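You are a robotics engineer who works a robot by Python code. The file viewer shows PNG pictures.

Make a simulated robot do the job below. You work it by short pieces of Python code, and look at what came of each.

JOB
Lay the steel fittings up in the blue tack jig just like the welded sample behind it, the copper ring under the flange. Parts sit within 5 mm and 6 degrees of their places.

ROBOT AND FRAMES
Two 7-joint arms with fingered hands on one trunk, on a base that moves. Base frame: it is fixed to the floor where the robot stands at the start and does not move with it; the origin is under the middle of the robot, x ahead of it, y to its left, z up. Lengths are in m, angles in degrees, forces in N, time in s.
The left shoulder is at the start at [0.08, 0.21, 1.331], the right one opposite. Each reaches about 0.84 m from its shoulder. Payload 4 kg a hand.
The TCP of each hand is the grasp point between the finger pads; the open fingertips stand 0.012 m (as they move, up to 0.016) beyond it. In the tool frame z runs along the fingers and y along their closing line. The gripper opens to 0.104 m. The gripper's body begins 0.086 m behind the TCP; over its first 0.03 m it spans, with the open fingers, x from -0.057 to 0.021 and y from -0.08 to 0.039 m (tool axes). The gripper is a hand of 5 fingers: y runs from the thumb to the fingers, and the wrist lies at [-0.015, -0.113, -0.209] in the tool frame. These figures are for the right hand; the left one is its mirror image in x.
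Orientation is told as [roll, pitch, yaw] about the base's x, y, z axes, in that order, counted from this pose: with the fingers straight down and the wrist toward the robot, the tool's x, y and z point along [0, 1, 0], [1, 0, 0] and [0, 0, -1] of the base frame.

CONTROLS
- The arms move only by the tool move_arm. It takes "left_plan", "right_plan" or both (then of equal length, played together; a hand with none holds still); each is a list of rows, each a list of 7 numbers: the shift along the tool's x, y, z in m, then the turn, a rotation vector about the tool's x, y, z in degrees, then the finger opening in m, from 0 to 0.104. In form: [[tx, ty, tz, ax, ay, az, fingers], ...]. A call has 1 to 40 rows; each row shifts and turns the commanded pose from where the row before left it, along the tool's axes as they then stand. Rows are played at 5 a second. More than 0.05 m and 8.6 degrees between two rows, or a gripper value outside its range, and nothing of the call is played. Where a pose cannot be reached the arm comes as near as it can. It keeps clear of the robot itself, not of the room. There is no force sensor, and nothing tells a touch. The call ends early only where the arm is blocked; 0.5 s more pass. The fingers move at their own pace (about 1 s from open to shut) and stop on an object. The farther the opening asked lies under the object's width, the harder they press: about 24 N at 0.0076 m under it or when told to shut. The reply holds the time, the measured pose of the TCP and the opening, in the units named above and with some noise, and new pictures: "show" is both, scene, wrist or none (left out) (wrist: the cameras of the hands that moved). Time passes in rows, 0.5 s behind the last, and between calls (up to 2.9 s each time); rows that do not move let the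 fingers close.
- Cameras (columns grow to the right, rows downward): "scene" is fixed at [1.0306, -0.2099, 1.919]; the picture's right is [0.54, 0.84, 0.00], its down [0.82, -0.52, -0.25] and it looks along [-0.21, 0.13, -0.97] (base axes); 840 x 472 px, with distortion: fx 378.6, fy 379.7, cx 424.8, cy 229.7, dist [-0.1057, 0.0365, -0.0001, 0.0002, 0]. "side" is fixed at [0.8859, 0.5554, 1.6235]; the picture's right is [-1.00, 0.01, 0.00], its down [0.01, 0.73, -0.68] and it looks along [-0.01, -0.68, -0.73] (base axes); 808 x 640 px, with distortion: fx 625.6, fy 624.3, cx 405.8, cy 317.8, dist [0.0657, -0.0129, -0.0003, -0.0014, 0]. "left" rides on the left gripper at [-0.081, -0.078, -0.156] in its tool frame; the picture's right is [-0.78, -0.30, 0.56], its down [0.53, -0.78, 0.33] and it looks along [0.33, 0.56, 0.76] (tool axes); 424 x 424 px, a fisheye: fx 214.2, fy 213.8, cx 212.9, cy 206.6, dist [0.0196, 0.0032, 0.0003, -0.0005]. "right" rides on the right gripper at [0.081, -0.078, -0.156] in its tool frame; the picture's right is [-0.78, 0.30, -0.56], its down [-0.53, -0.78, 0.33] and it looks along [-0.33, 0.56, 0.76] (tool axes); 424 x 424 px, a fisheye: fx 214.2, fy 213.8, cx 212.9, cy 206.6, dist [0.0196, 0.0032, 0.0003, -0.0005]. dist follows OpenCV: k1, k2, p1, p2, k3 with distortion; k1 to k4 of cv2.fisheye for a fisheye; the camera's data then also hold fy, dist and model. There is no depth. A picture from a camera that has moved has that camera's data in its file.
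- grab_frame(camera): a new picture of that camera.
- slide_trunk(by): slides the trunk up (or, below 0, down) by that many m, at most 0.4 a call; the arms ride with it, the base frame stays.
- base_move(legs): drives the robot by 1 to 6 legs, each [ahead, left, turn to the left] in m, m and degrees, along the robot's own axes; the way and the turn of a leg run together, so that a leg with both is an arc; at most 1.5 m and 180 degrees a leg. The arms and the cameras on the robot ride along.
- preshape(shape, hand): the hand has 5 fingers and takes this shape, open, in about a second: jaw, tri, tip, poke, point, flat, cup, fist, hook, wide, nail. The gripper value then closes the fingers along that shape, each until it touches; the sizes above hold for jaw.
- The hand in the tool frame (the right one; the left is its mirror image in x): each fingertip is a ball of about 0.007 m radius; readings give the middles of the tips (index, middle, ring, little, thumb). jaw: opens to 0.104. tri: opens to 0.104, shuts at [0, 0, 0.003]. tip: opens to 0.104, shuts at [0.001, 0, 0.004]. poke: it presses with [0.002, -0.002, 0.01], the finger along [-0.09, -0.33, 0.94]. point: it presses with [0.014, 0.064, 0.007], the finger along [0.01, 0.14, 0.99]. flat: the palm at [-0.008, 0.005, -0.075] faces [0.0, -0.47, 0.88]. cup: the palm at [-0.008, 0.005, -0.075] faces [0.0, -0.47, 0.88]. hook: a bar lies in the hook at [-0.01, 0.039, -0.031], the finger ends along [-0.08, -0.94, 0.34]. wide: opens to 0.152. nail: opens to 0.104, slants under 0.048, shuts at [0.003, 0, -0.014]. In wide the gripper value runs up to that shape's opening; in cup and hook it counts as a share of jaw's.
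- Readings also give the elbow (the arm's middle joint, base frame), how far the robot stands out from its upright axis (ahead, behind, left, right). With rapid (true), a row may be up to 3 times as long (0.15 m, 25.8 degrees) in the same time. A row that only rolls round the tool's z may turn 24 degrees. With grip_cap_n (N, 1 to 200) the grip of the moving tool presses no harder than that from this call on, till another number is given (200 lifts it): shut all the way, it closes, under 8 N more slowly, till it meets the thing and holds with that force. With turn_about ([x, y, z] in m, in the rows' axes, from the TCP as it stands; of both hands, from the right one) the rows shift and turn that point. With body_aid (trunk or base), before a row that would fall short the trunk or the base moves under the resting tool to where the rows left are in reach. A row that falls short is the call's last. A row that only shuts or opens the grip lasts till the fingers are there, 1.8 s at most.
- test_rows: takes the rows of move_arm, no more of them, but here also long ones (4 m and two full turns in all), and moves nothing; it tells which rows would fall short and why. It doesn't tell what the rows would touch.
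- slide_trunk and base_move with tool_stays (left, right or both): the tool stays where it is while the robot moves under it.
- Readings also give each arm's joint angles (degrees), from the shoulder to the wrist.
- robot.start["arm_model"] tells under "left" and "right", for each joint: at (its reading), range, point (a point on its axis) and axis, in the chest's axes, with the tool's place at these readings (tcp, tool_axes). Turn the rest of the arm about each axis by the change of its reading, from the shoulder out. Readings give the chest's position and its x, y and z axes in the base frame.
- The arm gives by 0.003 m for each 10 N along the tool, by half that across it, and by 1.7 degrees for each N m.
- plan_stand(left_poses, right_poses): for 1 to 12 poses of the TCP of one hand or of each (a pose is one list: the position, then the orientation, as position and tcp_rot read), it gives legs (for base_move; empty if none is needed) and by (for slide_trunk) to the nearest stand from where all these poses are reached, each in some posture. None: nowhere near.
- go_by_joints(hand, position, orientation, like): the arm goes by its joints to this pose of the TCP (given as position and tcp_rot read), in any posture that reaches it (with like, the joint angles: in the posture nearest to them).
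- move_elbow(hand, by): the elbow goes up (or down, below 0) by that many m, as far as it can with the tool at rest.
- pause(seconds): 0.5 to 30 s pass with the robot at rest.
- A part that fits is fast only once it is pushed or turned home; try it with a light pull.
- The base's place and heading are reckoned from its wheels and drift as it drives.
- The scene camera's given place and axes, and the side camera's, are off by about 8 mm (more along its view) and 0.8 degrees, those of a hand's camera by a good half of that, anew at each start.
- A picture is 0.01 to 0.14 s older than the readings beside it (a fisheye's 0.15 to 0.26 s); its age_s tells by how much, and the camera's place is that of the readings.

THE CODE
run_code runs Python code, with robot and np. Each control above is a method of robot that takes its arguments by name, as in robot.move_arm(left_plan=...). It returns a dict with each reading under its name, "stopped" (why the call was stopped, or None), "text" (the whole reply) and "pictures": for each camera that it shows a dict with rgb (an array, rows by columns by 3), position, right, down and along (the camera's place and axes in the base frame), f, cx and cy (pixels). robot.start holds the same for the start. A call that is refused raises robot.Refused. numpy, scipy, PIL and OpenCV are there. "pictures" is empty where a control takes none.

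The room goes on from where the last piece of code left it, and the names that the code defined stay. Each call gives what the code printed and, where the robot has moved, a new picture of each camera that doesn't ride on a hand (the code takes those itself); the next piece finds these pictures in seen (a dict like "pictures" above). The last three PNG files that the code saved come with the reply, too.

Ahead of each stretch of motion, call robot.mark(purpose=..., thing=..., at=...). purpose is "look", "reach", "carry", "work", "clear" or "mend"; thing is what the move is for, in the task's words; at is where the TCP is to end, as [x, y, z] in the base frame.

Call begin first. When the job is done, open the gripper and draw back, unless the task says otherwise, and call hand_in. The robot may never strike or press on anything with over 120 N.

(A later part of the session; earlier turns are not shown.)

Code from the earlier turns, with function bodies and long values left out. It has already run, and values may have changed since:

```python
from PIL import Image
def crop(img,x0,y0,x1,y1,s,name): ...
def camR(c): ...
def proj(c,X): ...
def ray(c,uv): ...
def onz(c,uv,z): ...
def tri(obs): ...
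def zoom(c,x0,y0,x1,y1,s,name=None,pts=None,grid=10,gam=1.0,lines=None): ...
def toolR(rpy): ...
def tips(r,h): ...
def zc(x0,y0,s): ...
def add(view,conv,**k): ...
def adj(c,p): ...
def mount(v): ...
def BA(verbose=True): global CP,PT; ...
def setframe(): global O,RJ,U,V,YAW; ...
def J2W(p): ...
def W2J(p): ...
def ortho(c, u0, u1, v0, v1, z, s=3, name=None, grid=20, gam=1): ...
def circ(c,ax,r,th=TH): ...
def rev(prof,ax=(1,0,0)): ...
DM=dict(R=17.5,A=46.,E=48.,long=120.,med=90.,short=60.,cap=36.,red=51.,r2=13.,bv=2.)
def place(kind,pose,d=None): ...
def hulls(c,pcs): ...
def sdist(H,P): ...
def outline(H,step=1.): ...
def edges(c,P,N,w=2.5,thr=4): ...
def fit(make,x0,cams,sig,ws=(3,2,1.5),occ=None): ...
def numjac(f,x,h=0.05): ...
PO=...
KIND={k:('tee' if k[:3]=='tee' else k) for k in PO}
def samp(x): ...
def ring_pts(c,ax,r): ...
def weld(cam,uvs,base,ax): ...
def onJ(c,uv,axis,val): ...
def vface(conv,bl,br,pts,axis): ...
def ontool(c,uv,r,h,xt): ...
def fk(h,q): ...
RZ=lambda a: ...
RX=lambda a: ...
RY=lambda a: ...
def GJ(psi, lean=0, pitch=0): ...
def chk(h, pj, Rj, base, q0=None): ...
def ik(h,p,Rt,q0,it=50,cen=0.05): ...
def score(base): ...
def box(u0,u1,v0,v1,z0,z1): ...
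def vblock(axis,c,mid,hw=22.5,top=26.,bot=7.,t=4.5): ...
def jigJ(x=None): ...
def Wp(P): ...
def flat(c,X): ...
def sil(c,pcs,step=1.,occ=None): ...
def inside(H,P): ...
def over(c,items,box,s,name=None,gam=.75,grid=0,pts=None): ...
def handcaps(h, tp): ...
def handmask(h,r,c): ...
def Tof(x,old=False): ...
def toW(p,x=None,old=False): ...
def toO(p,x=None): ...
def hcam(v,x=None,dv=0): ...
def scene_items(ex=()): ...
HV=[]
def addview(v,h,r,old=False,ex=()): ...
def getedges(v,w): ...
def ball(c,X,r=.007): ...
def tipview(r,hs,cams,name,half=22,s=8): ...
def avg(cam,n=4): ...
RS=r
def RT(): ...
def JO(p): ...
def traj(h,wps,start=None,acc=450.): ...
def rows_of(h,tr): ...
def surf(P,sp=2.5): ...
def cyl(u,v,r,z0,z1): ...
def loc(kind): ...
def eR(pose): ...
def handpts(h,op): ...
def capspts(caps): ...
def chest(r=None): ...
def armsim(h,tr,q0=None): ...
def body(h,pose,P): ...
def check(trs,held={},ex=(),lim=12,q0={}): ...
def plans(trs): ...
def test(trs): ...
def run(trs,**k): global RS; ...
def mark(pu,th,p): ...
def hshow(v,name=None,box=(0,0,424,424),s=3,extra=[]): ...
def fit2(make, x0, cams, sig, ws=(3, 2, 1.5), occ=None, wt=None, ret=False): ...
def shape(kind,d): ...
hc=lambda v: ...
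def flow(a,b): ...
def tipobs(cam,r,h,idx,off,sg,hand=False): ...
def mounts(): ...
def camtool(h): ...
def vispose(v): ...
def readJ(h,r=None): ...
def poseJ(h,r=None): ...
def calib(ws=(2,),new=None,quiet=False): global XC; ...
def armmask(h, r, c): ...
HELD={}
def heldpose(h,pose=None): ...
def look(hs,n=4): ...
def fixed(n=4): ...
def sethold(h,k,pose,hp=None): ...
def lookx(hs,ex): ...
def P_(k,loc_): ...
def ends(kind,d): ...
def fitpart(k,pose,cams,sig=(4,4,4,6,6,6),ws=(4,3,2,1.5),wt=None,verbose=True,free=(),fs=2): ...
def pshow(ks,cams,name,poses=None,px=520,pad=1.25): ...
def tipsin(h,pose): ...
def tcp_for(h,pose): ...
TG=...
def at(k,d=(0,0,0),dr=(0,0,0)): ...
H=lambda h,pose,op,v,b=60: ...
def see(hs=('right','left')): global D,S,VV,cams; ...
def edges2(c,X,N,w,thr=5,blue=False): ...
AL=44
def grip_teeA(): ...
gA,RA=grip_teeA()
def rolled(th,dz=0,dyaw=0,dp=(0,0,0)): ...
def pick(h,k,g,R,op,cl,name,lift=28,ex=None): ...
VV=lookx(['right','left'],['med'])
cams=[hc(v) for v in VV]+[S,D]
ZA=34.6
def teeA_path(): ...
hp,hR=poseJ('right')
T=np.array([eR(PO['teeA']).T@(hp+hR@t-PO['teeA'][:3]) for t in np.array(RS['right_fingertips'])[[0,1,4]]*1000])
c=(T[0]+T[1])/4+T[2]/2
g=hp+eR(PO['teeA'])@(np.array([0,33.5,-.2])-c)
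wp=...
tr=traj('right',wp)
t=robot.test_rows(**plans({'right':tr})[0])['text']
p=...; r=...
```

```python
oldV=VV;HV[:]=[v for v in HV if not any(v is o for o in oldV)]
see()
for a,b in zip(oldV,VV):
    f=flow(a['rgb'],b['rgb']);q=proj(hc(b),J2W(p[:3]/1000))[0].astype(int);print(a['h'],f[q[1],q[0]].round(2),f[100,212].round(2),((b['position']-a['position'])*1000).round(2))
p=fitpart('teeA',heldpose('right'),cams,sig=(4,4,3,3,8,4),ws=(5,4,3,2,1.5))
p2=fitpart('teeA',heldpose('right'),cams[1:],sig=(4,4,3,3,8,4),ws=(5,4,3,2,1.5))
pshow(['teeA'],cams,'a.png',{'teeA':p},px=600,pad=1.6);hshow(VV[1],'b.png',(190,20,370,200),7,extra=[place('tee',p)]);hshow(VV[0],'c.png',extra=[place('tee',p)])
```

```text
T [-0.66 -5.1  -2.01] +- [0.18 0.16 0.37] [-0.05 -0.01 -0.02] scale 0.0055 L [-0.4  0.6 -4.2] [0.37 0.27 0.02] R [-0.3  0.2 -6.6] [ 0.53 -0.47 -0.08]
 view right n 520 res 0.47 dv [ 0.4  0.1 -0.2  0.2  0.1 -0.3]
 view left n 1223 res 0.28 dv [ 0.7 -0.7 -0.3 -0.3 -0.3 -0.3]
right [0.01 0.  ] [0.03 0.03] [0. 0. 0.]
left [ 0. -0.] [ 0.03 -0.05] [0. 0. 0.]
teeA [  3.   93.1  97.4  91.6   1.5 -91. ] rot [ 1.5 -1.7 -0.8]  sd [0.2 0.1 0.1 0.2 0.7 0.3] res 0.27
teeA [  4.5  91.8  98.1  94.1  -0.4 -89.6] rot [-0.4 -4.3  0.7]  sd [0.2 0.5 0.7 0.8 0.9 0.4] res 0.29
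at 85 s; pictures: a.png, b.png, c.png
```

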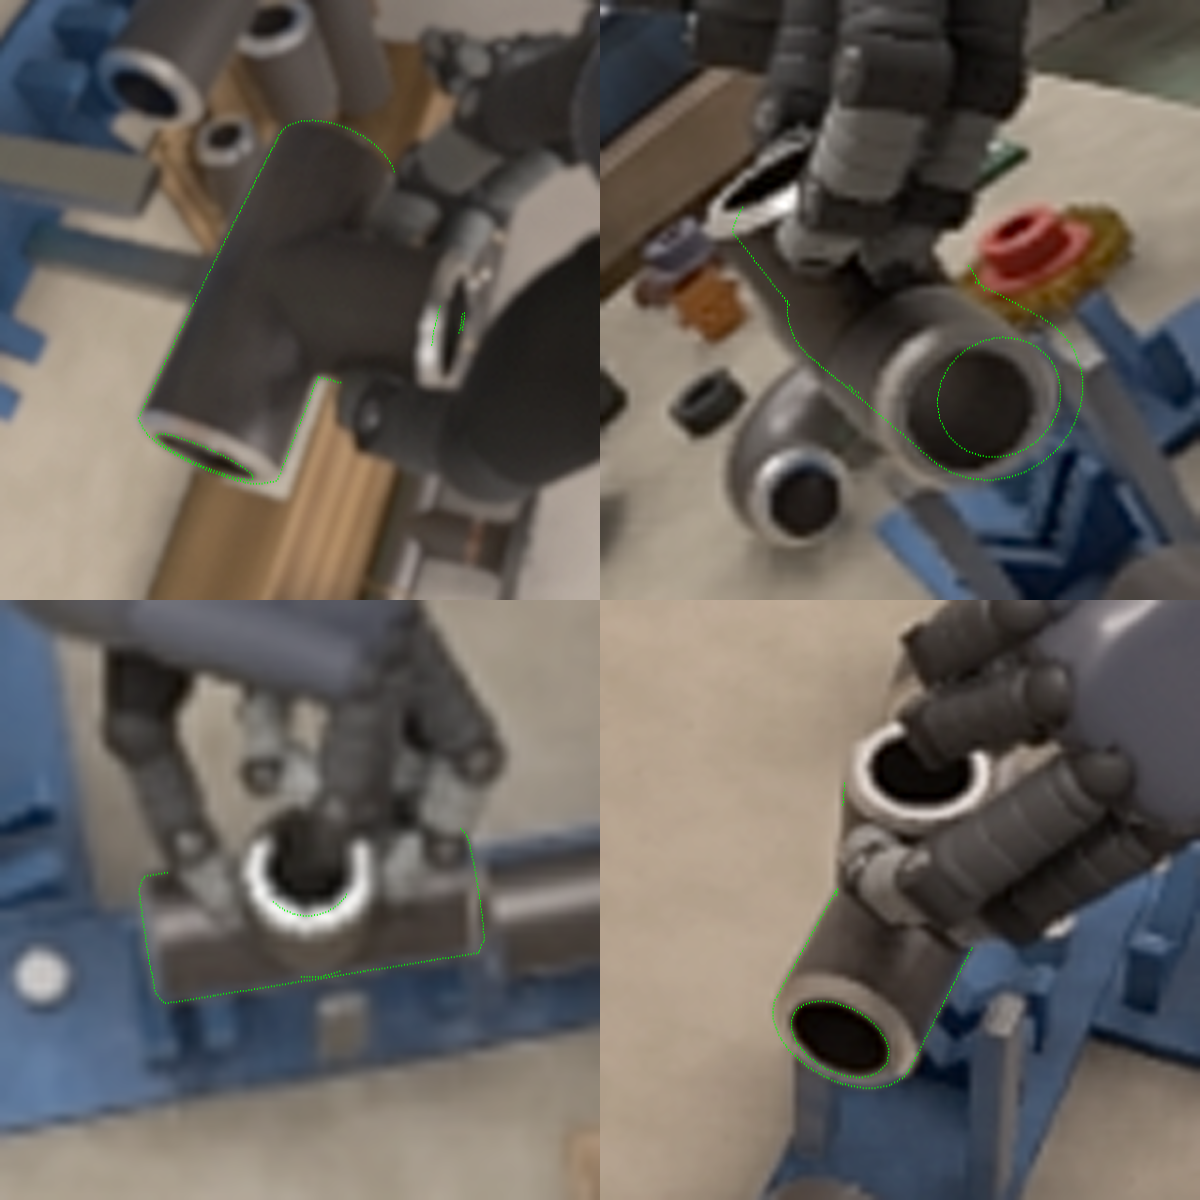

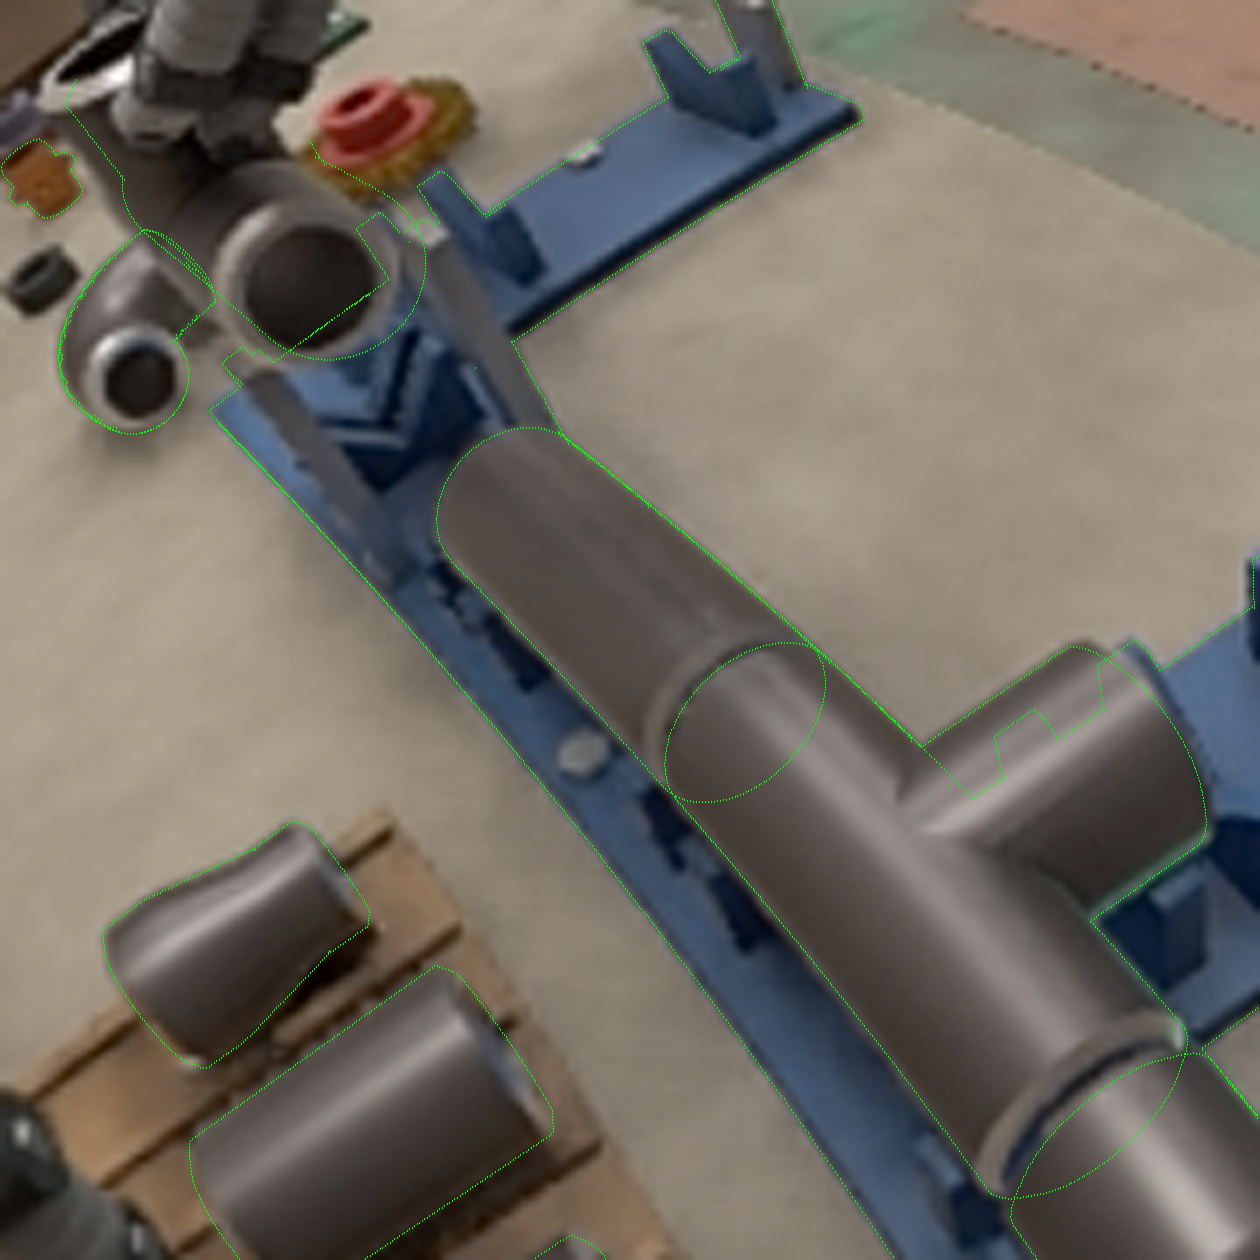

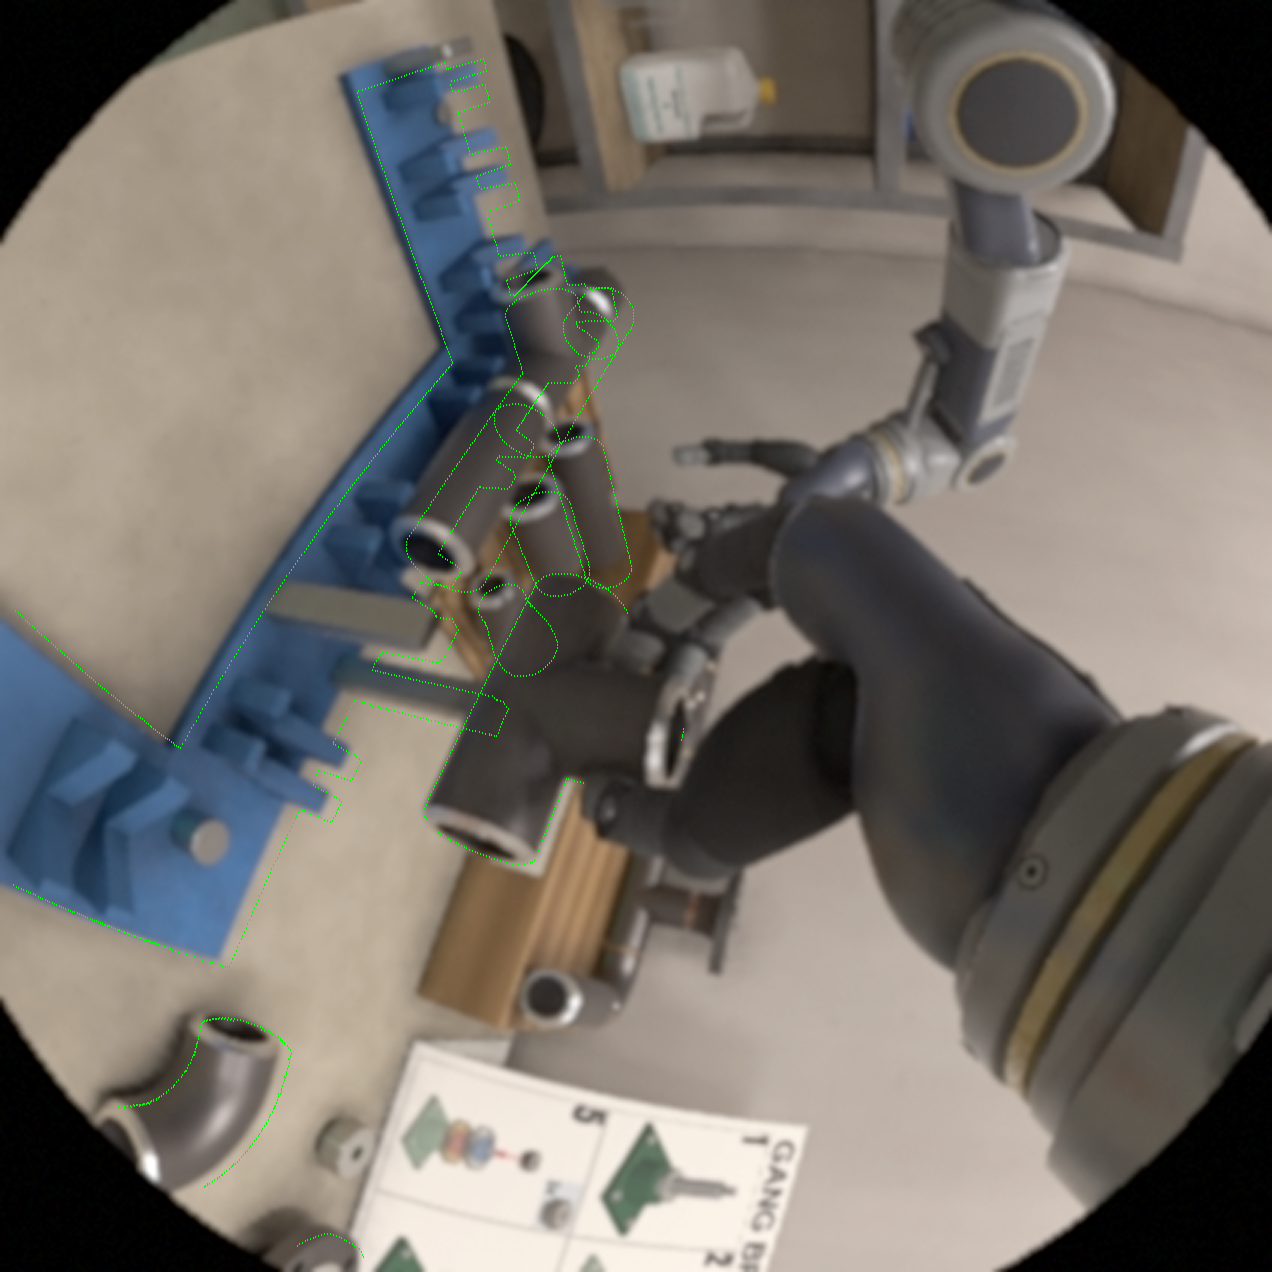

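```python
HV[:]=[v for v in HV if not any(v is o for o in VV)]
RS=robot.pause(seconds=0.5);print(readJ('right')[0])
see()
p=fitpart('teeA',heldpose('right'),cams,sig=(4,4,3,3,8,4),ws=(5,4,3,2,1.5));tipsin('right',p);print(heldpose('right').round(1))
p2=fitpart('teeA',heldpose('right'),cams[1:],sig=(4,4,3,3,8,4),ws=(5,4,3,2,1.5))
pshow(['teeA'],cams,'a.png',{'teeA':p},px=600,pad=1.6);hshow(VV[0],'c.png',extra=[place('tee',p)])
```

```text
[ -1.29046993  92.54034239 134.09758223]
T [-0.65 -5.12 -2.28] +- [0.18 0.16 0.36] [-0.05 -0.02 -0.02] scale 0.0056 L [-0.2  0.7 -4. ] [0.37 0.27 0.02] R [-0.3  0.3 -6.4] [ 0.53 -0.47 -0.08]
 view right n 896 res 0.33 dv [ 1.6  0.7  0.2  0.5 -0.7 -0.3]
 view left n 1224 res 0.27 dv [ 0.6 -0.7 -0.2 -0.3 -0.3 -0.3]
teeA [  3.8  93.   97.4  91.7   0.1 -91.1] rot [ 0.1 -1.8 -0.8]  sd [0.2 0.1 0.1 0.2 0.5 0.2] res 0.26
  tip in part [-21.5  28.8   9.2]
  tip in part [-23.3  41.2  -3.4]
  tip in part [24.8 35.2  1.6]
[  1.7  93.4  98.8  89.9  -0.1 -90.3]
teeA [  3.6  92.2  96.4  91.7   0.2 -91.1] rot [ 0.3 -1.8 -0.8]  sd [0.2 0.4 0.5 0.6 0.6 0.3] res 0.24
at 85 s; pictures: scene, side, a.png, c.png
```

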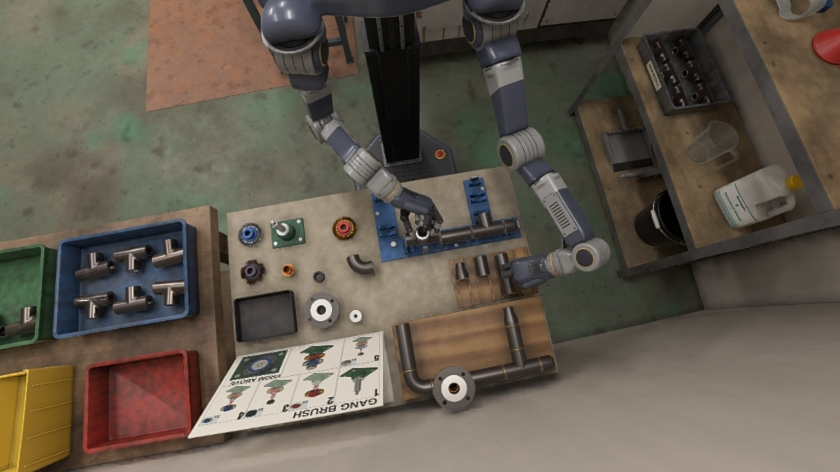

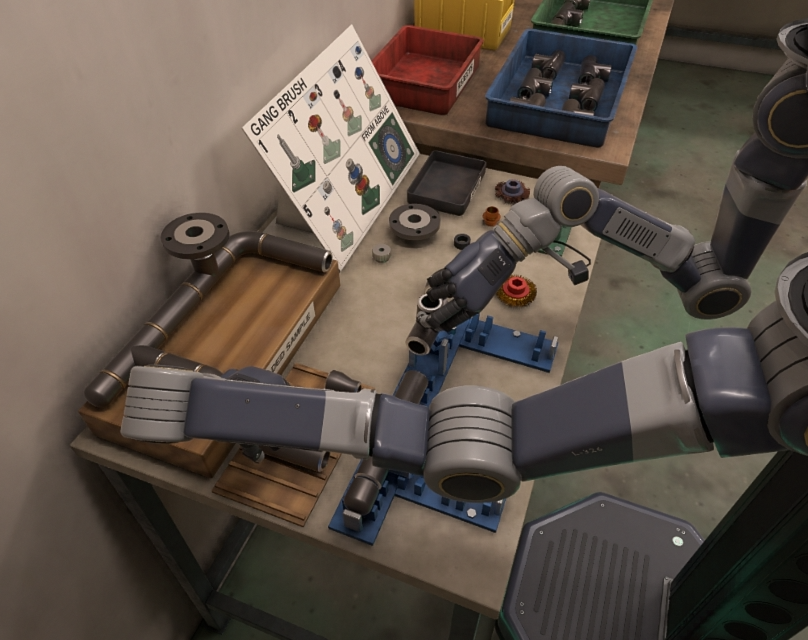

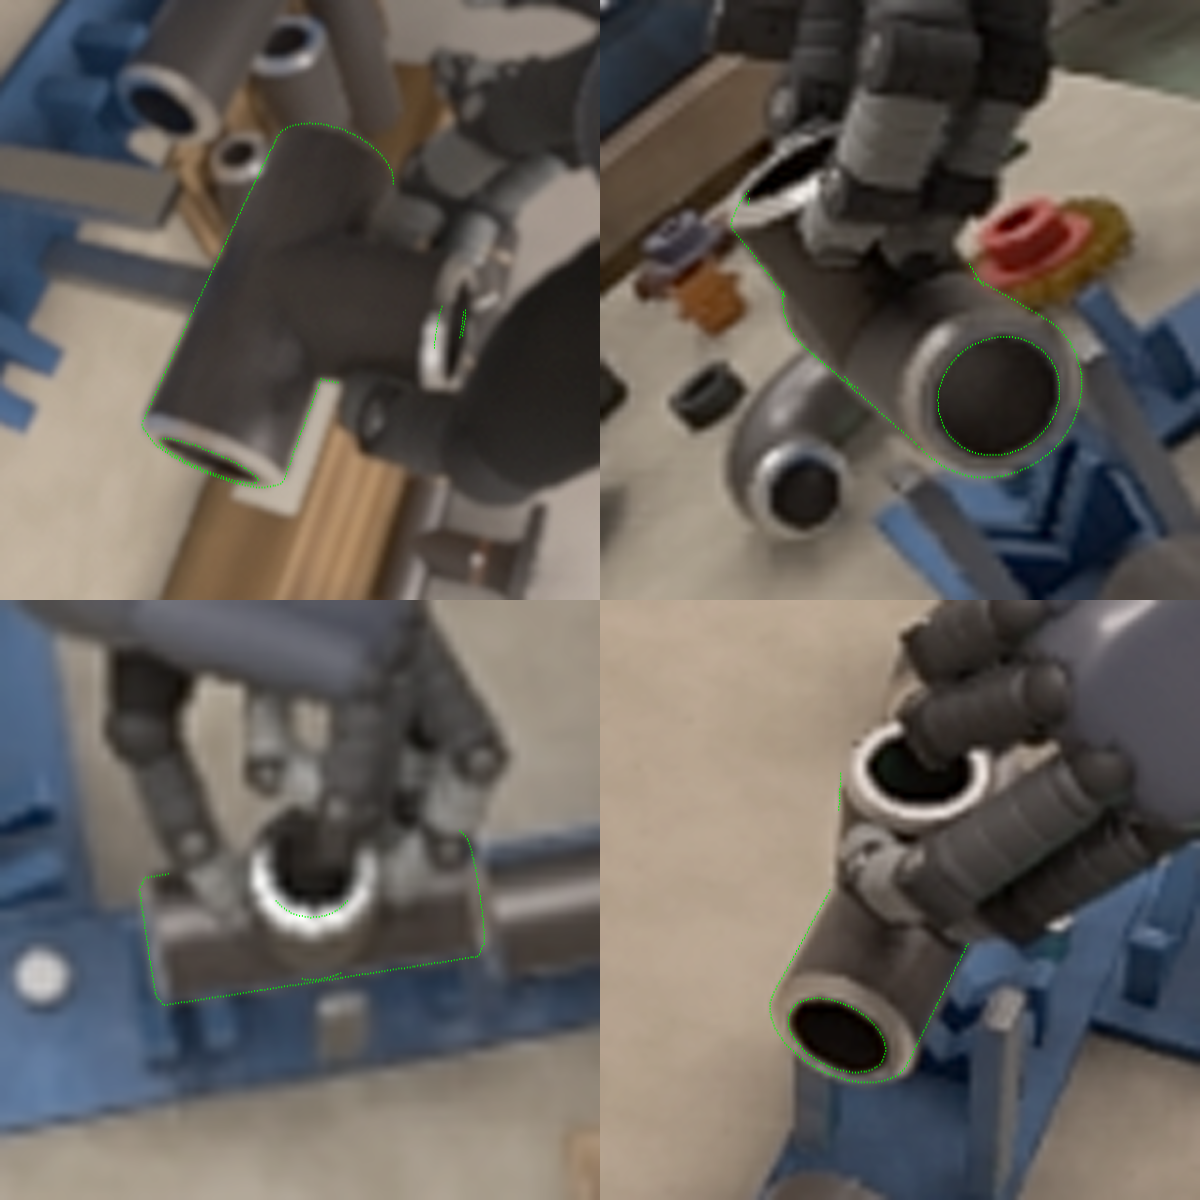

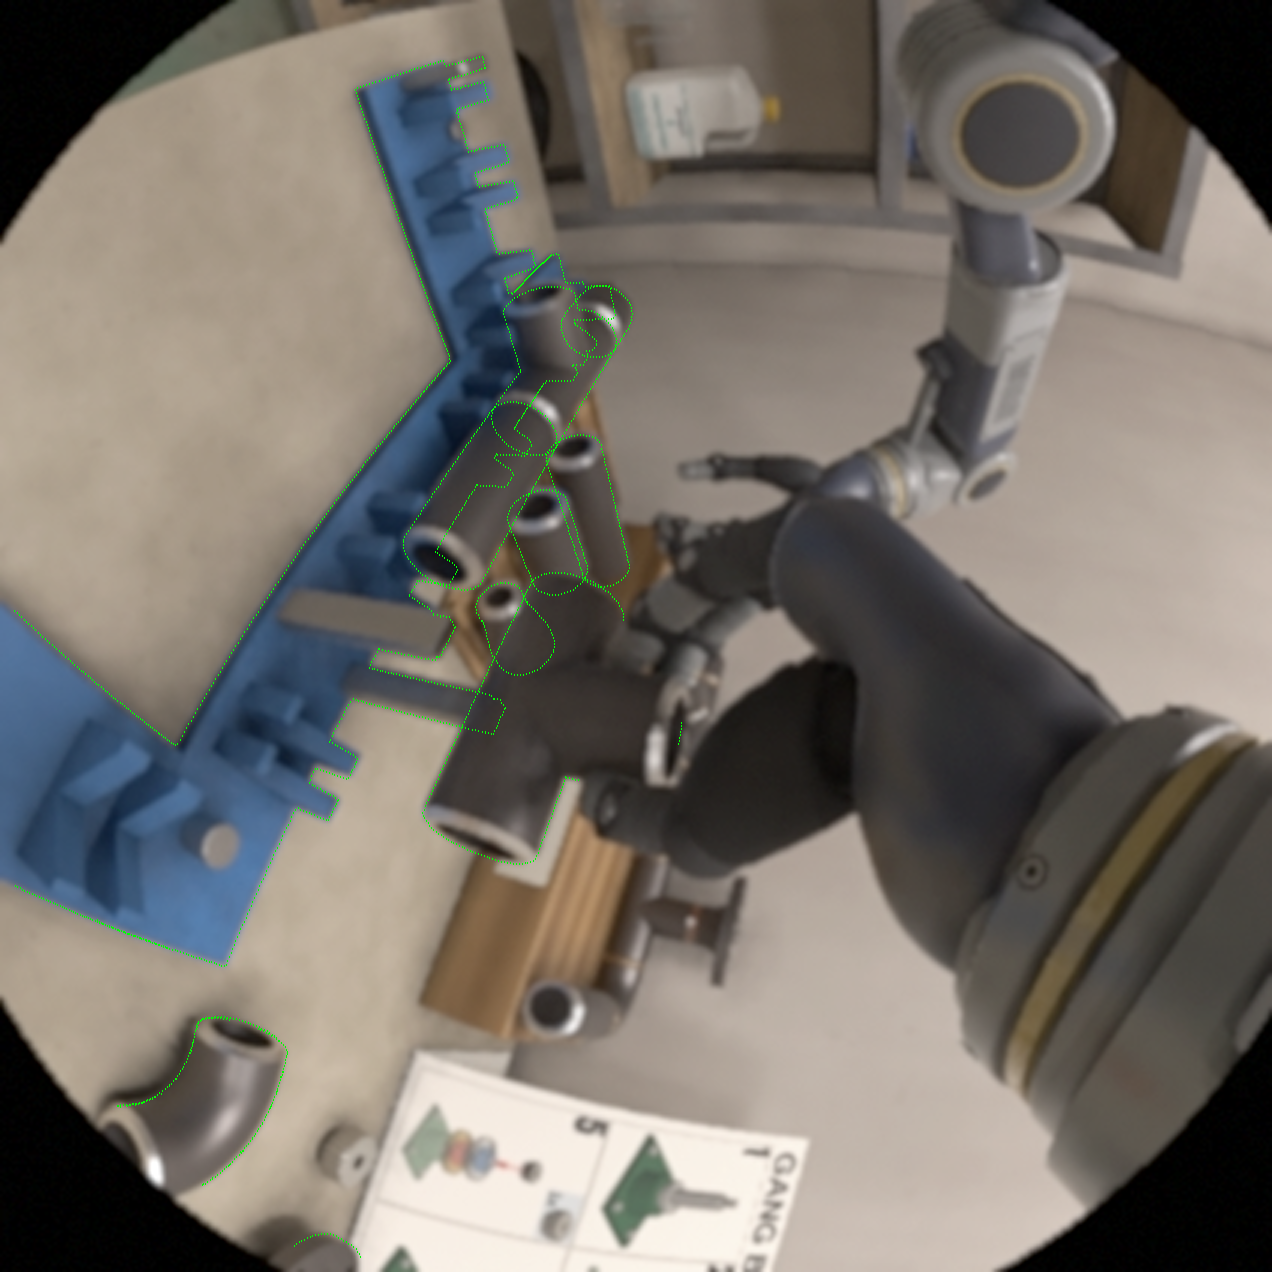

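```python
def go(trs,settle=1,**k):
    n=max(len(t) for t in trs.values());return run({h:t+[t[-1]]*(n-len(t)+settle) for h,t in trs.items()},**k)
sethold('right','teeA',[3.7,92.8,97.2,91.7,0.1,-91.1]);TG['teeA'][1]=98.5
wp=[H('right',at('teeA',(0,-3.5,56)),.026,40,5),H('right',at('teeA',(0,-3,9)),.026,45)]
tr=traj('right',wp);check({'right':tr},held=HELD)
r=go({'right':tr});print(r['right_fingertips'])
see();p=fitpart('teeA',heldpose('right'),cams,sig=(4,4,3,3,8,4),ws=(4,3,2,1.5));tipsin('right',p);pshow(['teeA'],cams,'a.png',{'teeA':p},px=600,pad=1.6);print(heldpose('right').round(1))
```

```text
right 7 rows; ik err 0.0 margin 32 q [ 19.   1. -38. 109.  28. -61. -89.] elbow [-396. -117.  123.] {'held-jig': (1.7, 4), 'held-med': (4.4, 7), 'jig': (8.8, 'idx1', 7)}
arm-arm (194, 'upper', 'palm', 1)
right at [-3.7 95.5 79.3] err [ 0.1  0.8 -2. ] [-0.2 -0.2 -0. ] open 0.0312 q [17.0, 0.5, -36.9, 108.7, 27.2, -60.1, -88.9]
[[0.0074, 0.0216, 0.0037], [-0.0086, 0.0234, 0.0031], [-0.0249, -0.004, -0.0651], [-0.0366, -0.0054, -0.0697], [0.0009, -0.0233, 0.004]]
T [-0.64 -5.17 -2.45] +- [0.18 0.16 0.34] [-0.04 -0.02 -0.02] scale 0.0056 L [-0.1  0.8 -3.9] [0.36 0.27 0.02] R [-0.4  0.3 -6.2] [ 0.53 -0.48 -0.07]
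 view right n 735 res 0.28 dv [ 1.1 -0.1  0.7  0.  -0.7 -0. ]
 view left n 1197 res 0.25 dv [ 0.6 -0.7 -0.4 -0.4 -0.4 -0.2]
teeA [  0.8  96.8  43.3  91.    0.9 -91.3] rot [ 1.1 -0.8 -1.3]  sd [0.3 0.2 0.2 0.3 0.7 0.4] res 0.26
  tip in part [-20.8  29.8   7.7]
  tip in part [-23.   41.1  -3.5]
  tip in part [23.9 34.1  1.2]
[  0.4  96.2  43.2  90.2  -0.3 -90. ]
at 87 s; pictures: scene, side, a.png
```

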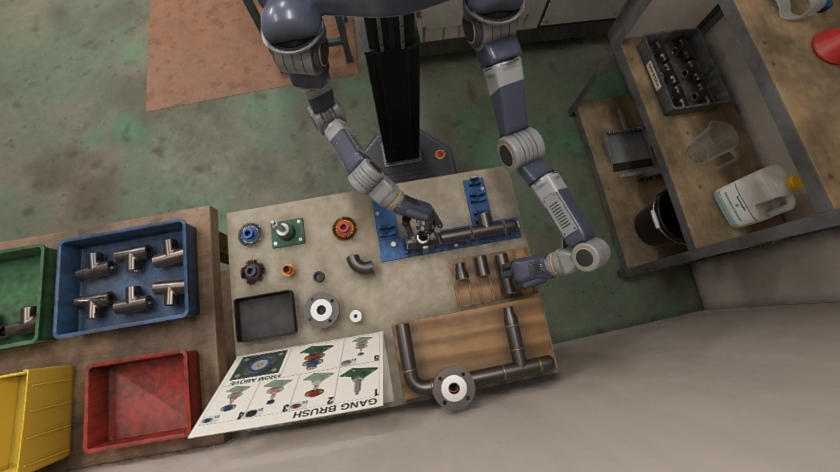

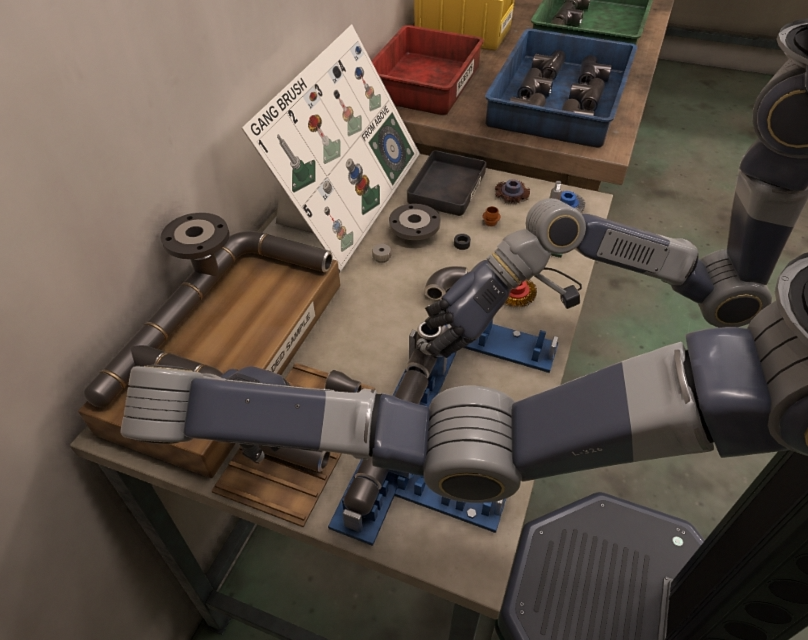

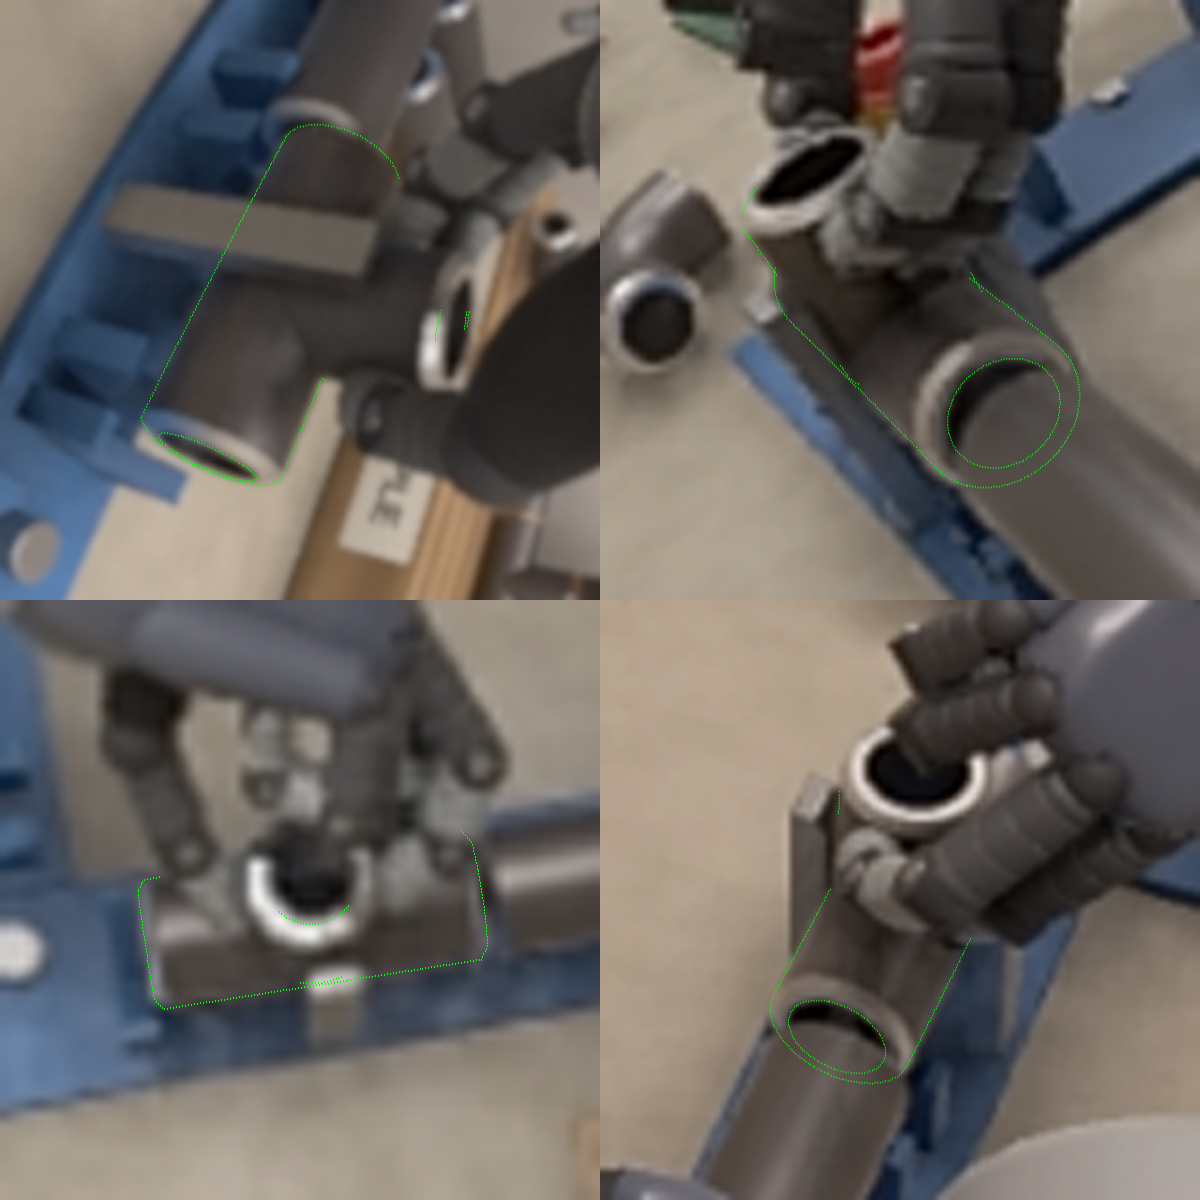

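```python
sethold('right','teeA',[0.6,96.5,43.2,90.7,0.3,-90.7]);TG['teeA'][1]=98.7
wp=[H('right',at('teeA',(0,0,3.5)),.026,25,3),H('right',at('teeA',(0,0,-.4)),.026,20)]
tr=traj('right',wp);r=go({'right':tr});print(r['right_fingertips'])
see();p=fitpart('teeA',heldpose('right'),cams,sig=(4,4,3,3,8,4),ws=(4,3,2,1.5));tipsin('right',p);pshow(['teeA'],cams,'a.png',{'teeA':p},px=600,pad=1.6);print(heldpose('right').round(1))
```

```text
right at [-5.5 97.8 72.6] err [-1.7 -0.2  0.6] [0.4 0.1 0.4] open 0.0312 q [17.1, 0.6, -36.7, 107.2, 28.8, -59.9, -90.5]
[[0.0074, 0.0216, 0.0037], [-0.0086, 0.0234, 0.0031], [-0.0249, -0.004, -0.0651], [-0.0366, -0.0054, -0.0697], [-0.0001, -0.0244, 0.0025]]
T [-0.63 -5.2  -2.56] +- [0.18 0.16 0.32] [-0.03 -0.02 -0.02] scale 0.0056 L [-0.   0.7 -3.8] [0.37 0.28 0.03] R [-0.3  0.4 -6.1] [ 0.53 -0.47 -0.06]
 view right n 549 res 0.56 dv [ 0.9  0.4 -0.2  0.4 -0.1  0.9]
 view left n 1195 res 0.26 dv [ 0.4 -0.7  0.  -0.1 -0.2 -0.3]
teeA [ -0.5  99.6  34.8  89.5   0.9 -89.9] rot [ 0.6  0.5 -0.3]  sd [0.3 0.2 0.2 0.3 0.8 0.4] res 0.3
  tip in part [-20.6  29.9   8.4]
  tip in part [-22.8  41.3  -2.7]
  tip in part [25.2 36.1  2.5]
[ -1.1  99.1  34.9  90.    0.3 -89.7]
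at 88 s; pictures: scene, side, a.png
```

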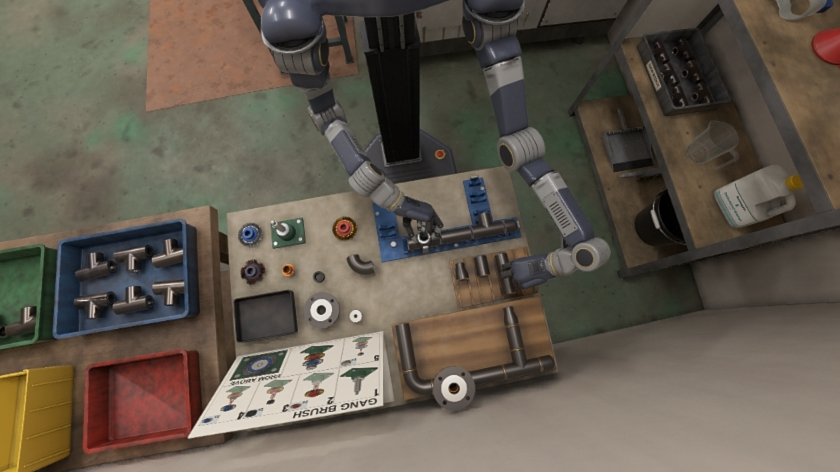

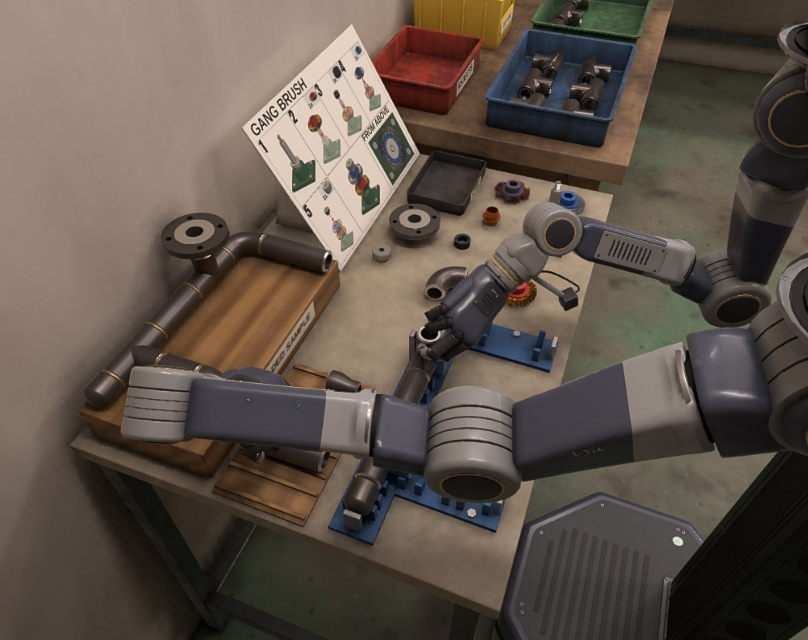

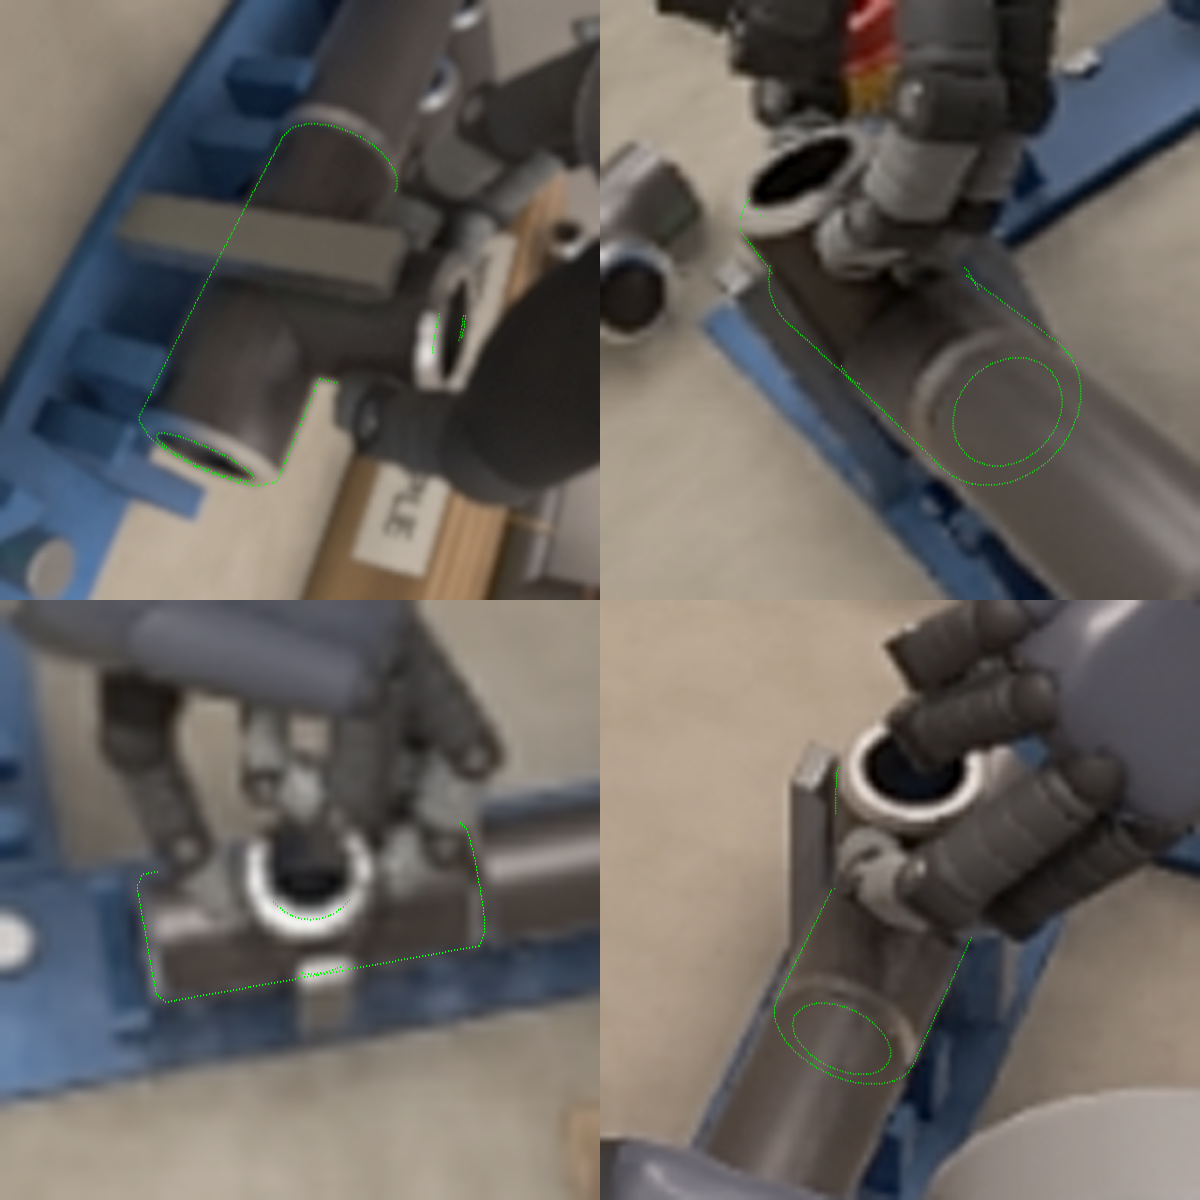

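```python
print(PO); print(TG); print(HELD)
print(poseJ('right'),poseJ('left'))
```

```text
{'long': [133.6, 312.4, 16.3, 0, 0, 0], 'short': [98.9, 251, 16.8, 0, 0, 0], 'cap': [0.3, 355.3, 34.6, 0, 0, 90], 'red': [102.7, 189, 16.6, 0, 2, 180.5], 'teeA': [137.6, 94.7, 12.0, 0, 0, 179.0], 'flange': [141.3, -215.5, 30.5, 0, 0, 0], 'ring': [np.float64(9.949638683879252), np.float64(-299.68327707815655), np.float64(10.56918730482301), 0, np.float64(-0.007995879453358149), np.float64(-0.39195063342040687)], 'elbow': [51.6, -103.4, 12.3, 0, 0, 100], 'teeB': [0.3, 285.6, 34.6, 0, 0, 90], 'med': [0.5, 192.3, 34.6, 0, 0, 90]}
{'teeB': [0.3, 285.4, 34.6, 0, 0, 90], 'med': [0.3, 191.9, 34.6, 0, 0, 90], 'teeA': [0.3, 98.7, 34.6, 90, 0, -90], 'cap': [0.3, 354.0, 34.6, 0, 0, 90], 'elbow': [0.3, 0, 34.6, 0, 0, 90], 'long': [-110.5, 0, 34.6, 0, 0, 0], 'short': [-78.9, 285.4, 34.6, 0, 0, 0], 'red': [-135.8, 285.4, 34.6, 0, 0, 180]}
{'right': ('teeA', array([22.84072535,  0.34996226, 30.3045578 ]), array([[ 0.01344723, -0.68407712,  0.72928573],
       [-0.99965017,  0.00741527,  0.02538805],
       [-0.02277524, -0.729372  , -0.68373809]]))}
(array([-5.13352123, 98.12846682, 72.57284283]), array([[-0.72898425, -0.03095431,  0.68383023],
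       [-0.01428281,  0.99944739,  0.03001515],
       [-0.68438144,  0.01211356, -0.72902353]])) (array([134.22246448, 335.36346154,  78.93236482]), array([[ 0.99999291, -0.00140675, -0.00349172],
       [-0.00136823, -0.99993845,  0.01101062],
       [-0.00350699, -0.01100576, -0.99993328]]))
at 88 s; pictures: none, as the robot has not moved
```

```python
print(DM,KIND)
print({k:v for k,v in RS.items() if k not in('text','pictures')})
S,D=fixed()
Image.fromarray(S['rgb']).resize((1680,944),Image.LANCZOS).save('a.png');Image.fromarray(D['rgb']).resize((1616,1280),Image.LANCZOS).save('b.png')
```

```text
{'R': 18.5, 'A': 47.6, 'E': 49.8, 'long': 120.0, 'med': 89.7, 'short': 60.0, 'cap': 38.5, 'red': 49.5, 'r2': 13.5, 'bv': 2.0, 'FR': 49.2, 'FT': 12.0, 'FH': 36.0, 'RH': 31.0, 'rr': 12.3, 'rc': 17.3, 'es': 11.0, 'rb': 12.8, 'dome': 11.0} {'med': 'med', 'long': 'long', 'short': 'short', 'cap': 'cap', 'red': 'red', 'teeA': 'tee', 'teeB': 'tee', 'elbow': 'elbow', 'flange': 'flange', 'ring': 'ring'}
{'stopped': None, 't': 87.9, 'left_position': [1.0517, 0.0934, 0.9051], 'left_tcp_rot': [-0.2, 0.7, -112.6], 'left_opening': 0.0482, 'left_shape': 'tri', 'left_fingertips': [[-0.0077, 0.0308, 0.0038], [0.0093, 0.0312, 0.0041], [0.0252, -0.0071, -0.0548], [0.0371, -0.0092, -0.0619], [0.0005, -0.0318, 0.0035]], 'left_joint angles': [12.5, 60.0, 6.4, 32.8, 30.0, -101.5, -101.5], 'left_elbow': [0.8106, 0.2219, 1.0829], 'right_position': [0.8308, -0.0736, 0.8993], 'right_tcp_rot': [-43.1, -0.8, 69.3], 'right_opening': 0.0312, 'right_shape': 'tri', 'right_fingertips': [[0.0074, 0.0216, 0.0037], [-0.0086, 0.0234, 0.0031], [-0.0249, -0.004, -0.0651], [-0.0366, -0.0054, -0.0697], [-0.0001, -0.0244, 0.0025]], 'right_joint angles': [17.1, 0.6, -36.7, 107.2, 28.8, -59.9, -90.5], 'right_elbow':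 [0.3846, -0.1211, 0.9519], "right joints allow a turn about the tool's z of": [60.0, -230.0], 'trunk travel left (down, up)': [-0.626, 0.214], 'robot x, y, heading': [0.4068, 0.104, -22.5], 'stands out': [0.661, 0.27, 0.4, 0.29], 'chest position': [0.4115, 0.104, 1.2514], 'chest axes': [[0.924, -0.3823, -0.0026], [0.3823, 0.924, -0.0007], [0.0027, -0.0004, 1.0]]}
at 88 s; pictures: a.png, b.png
```

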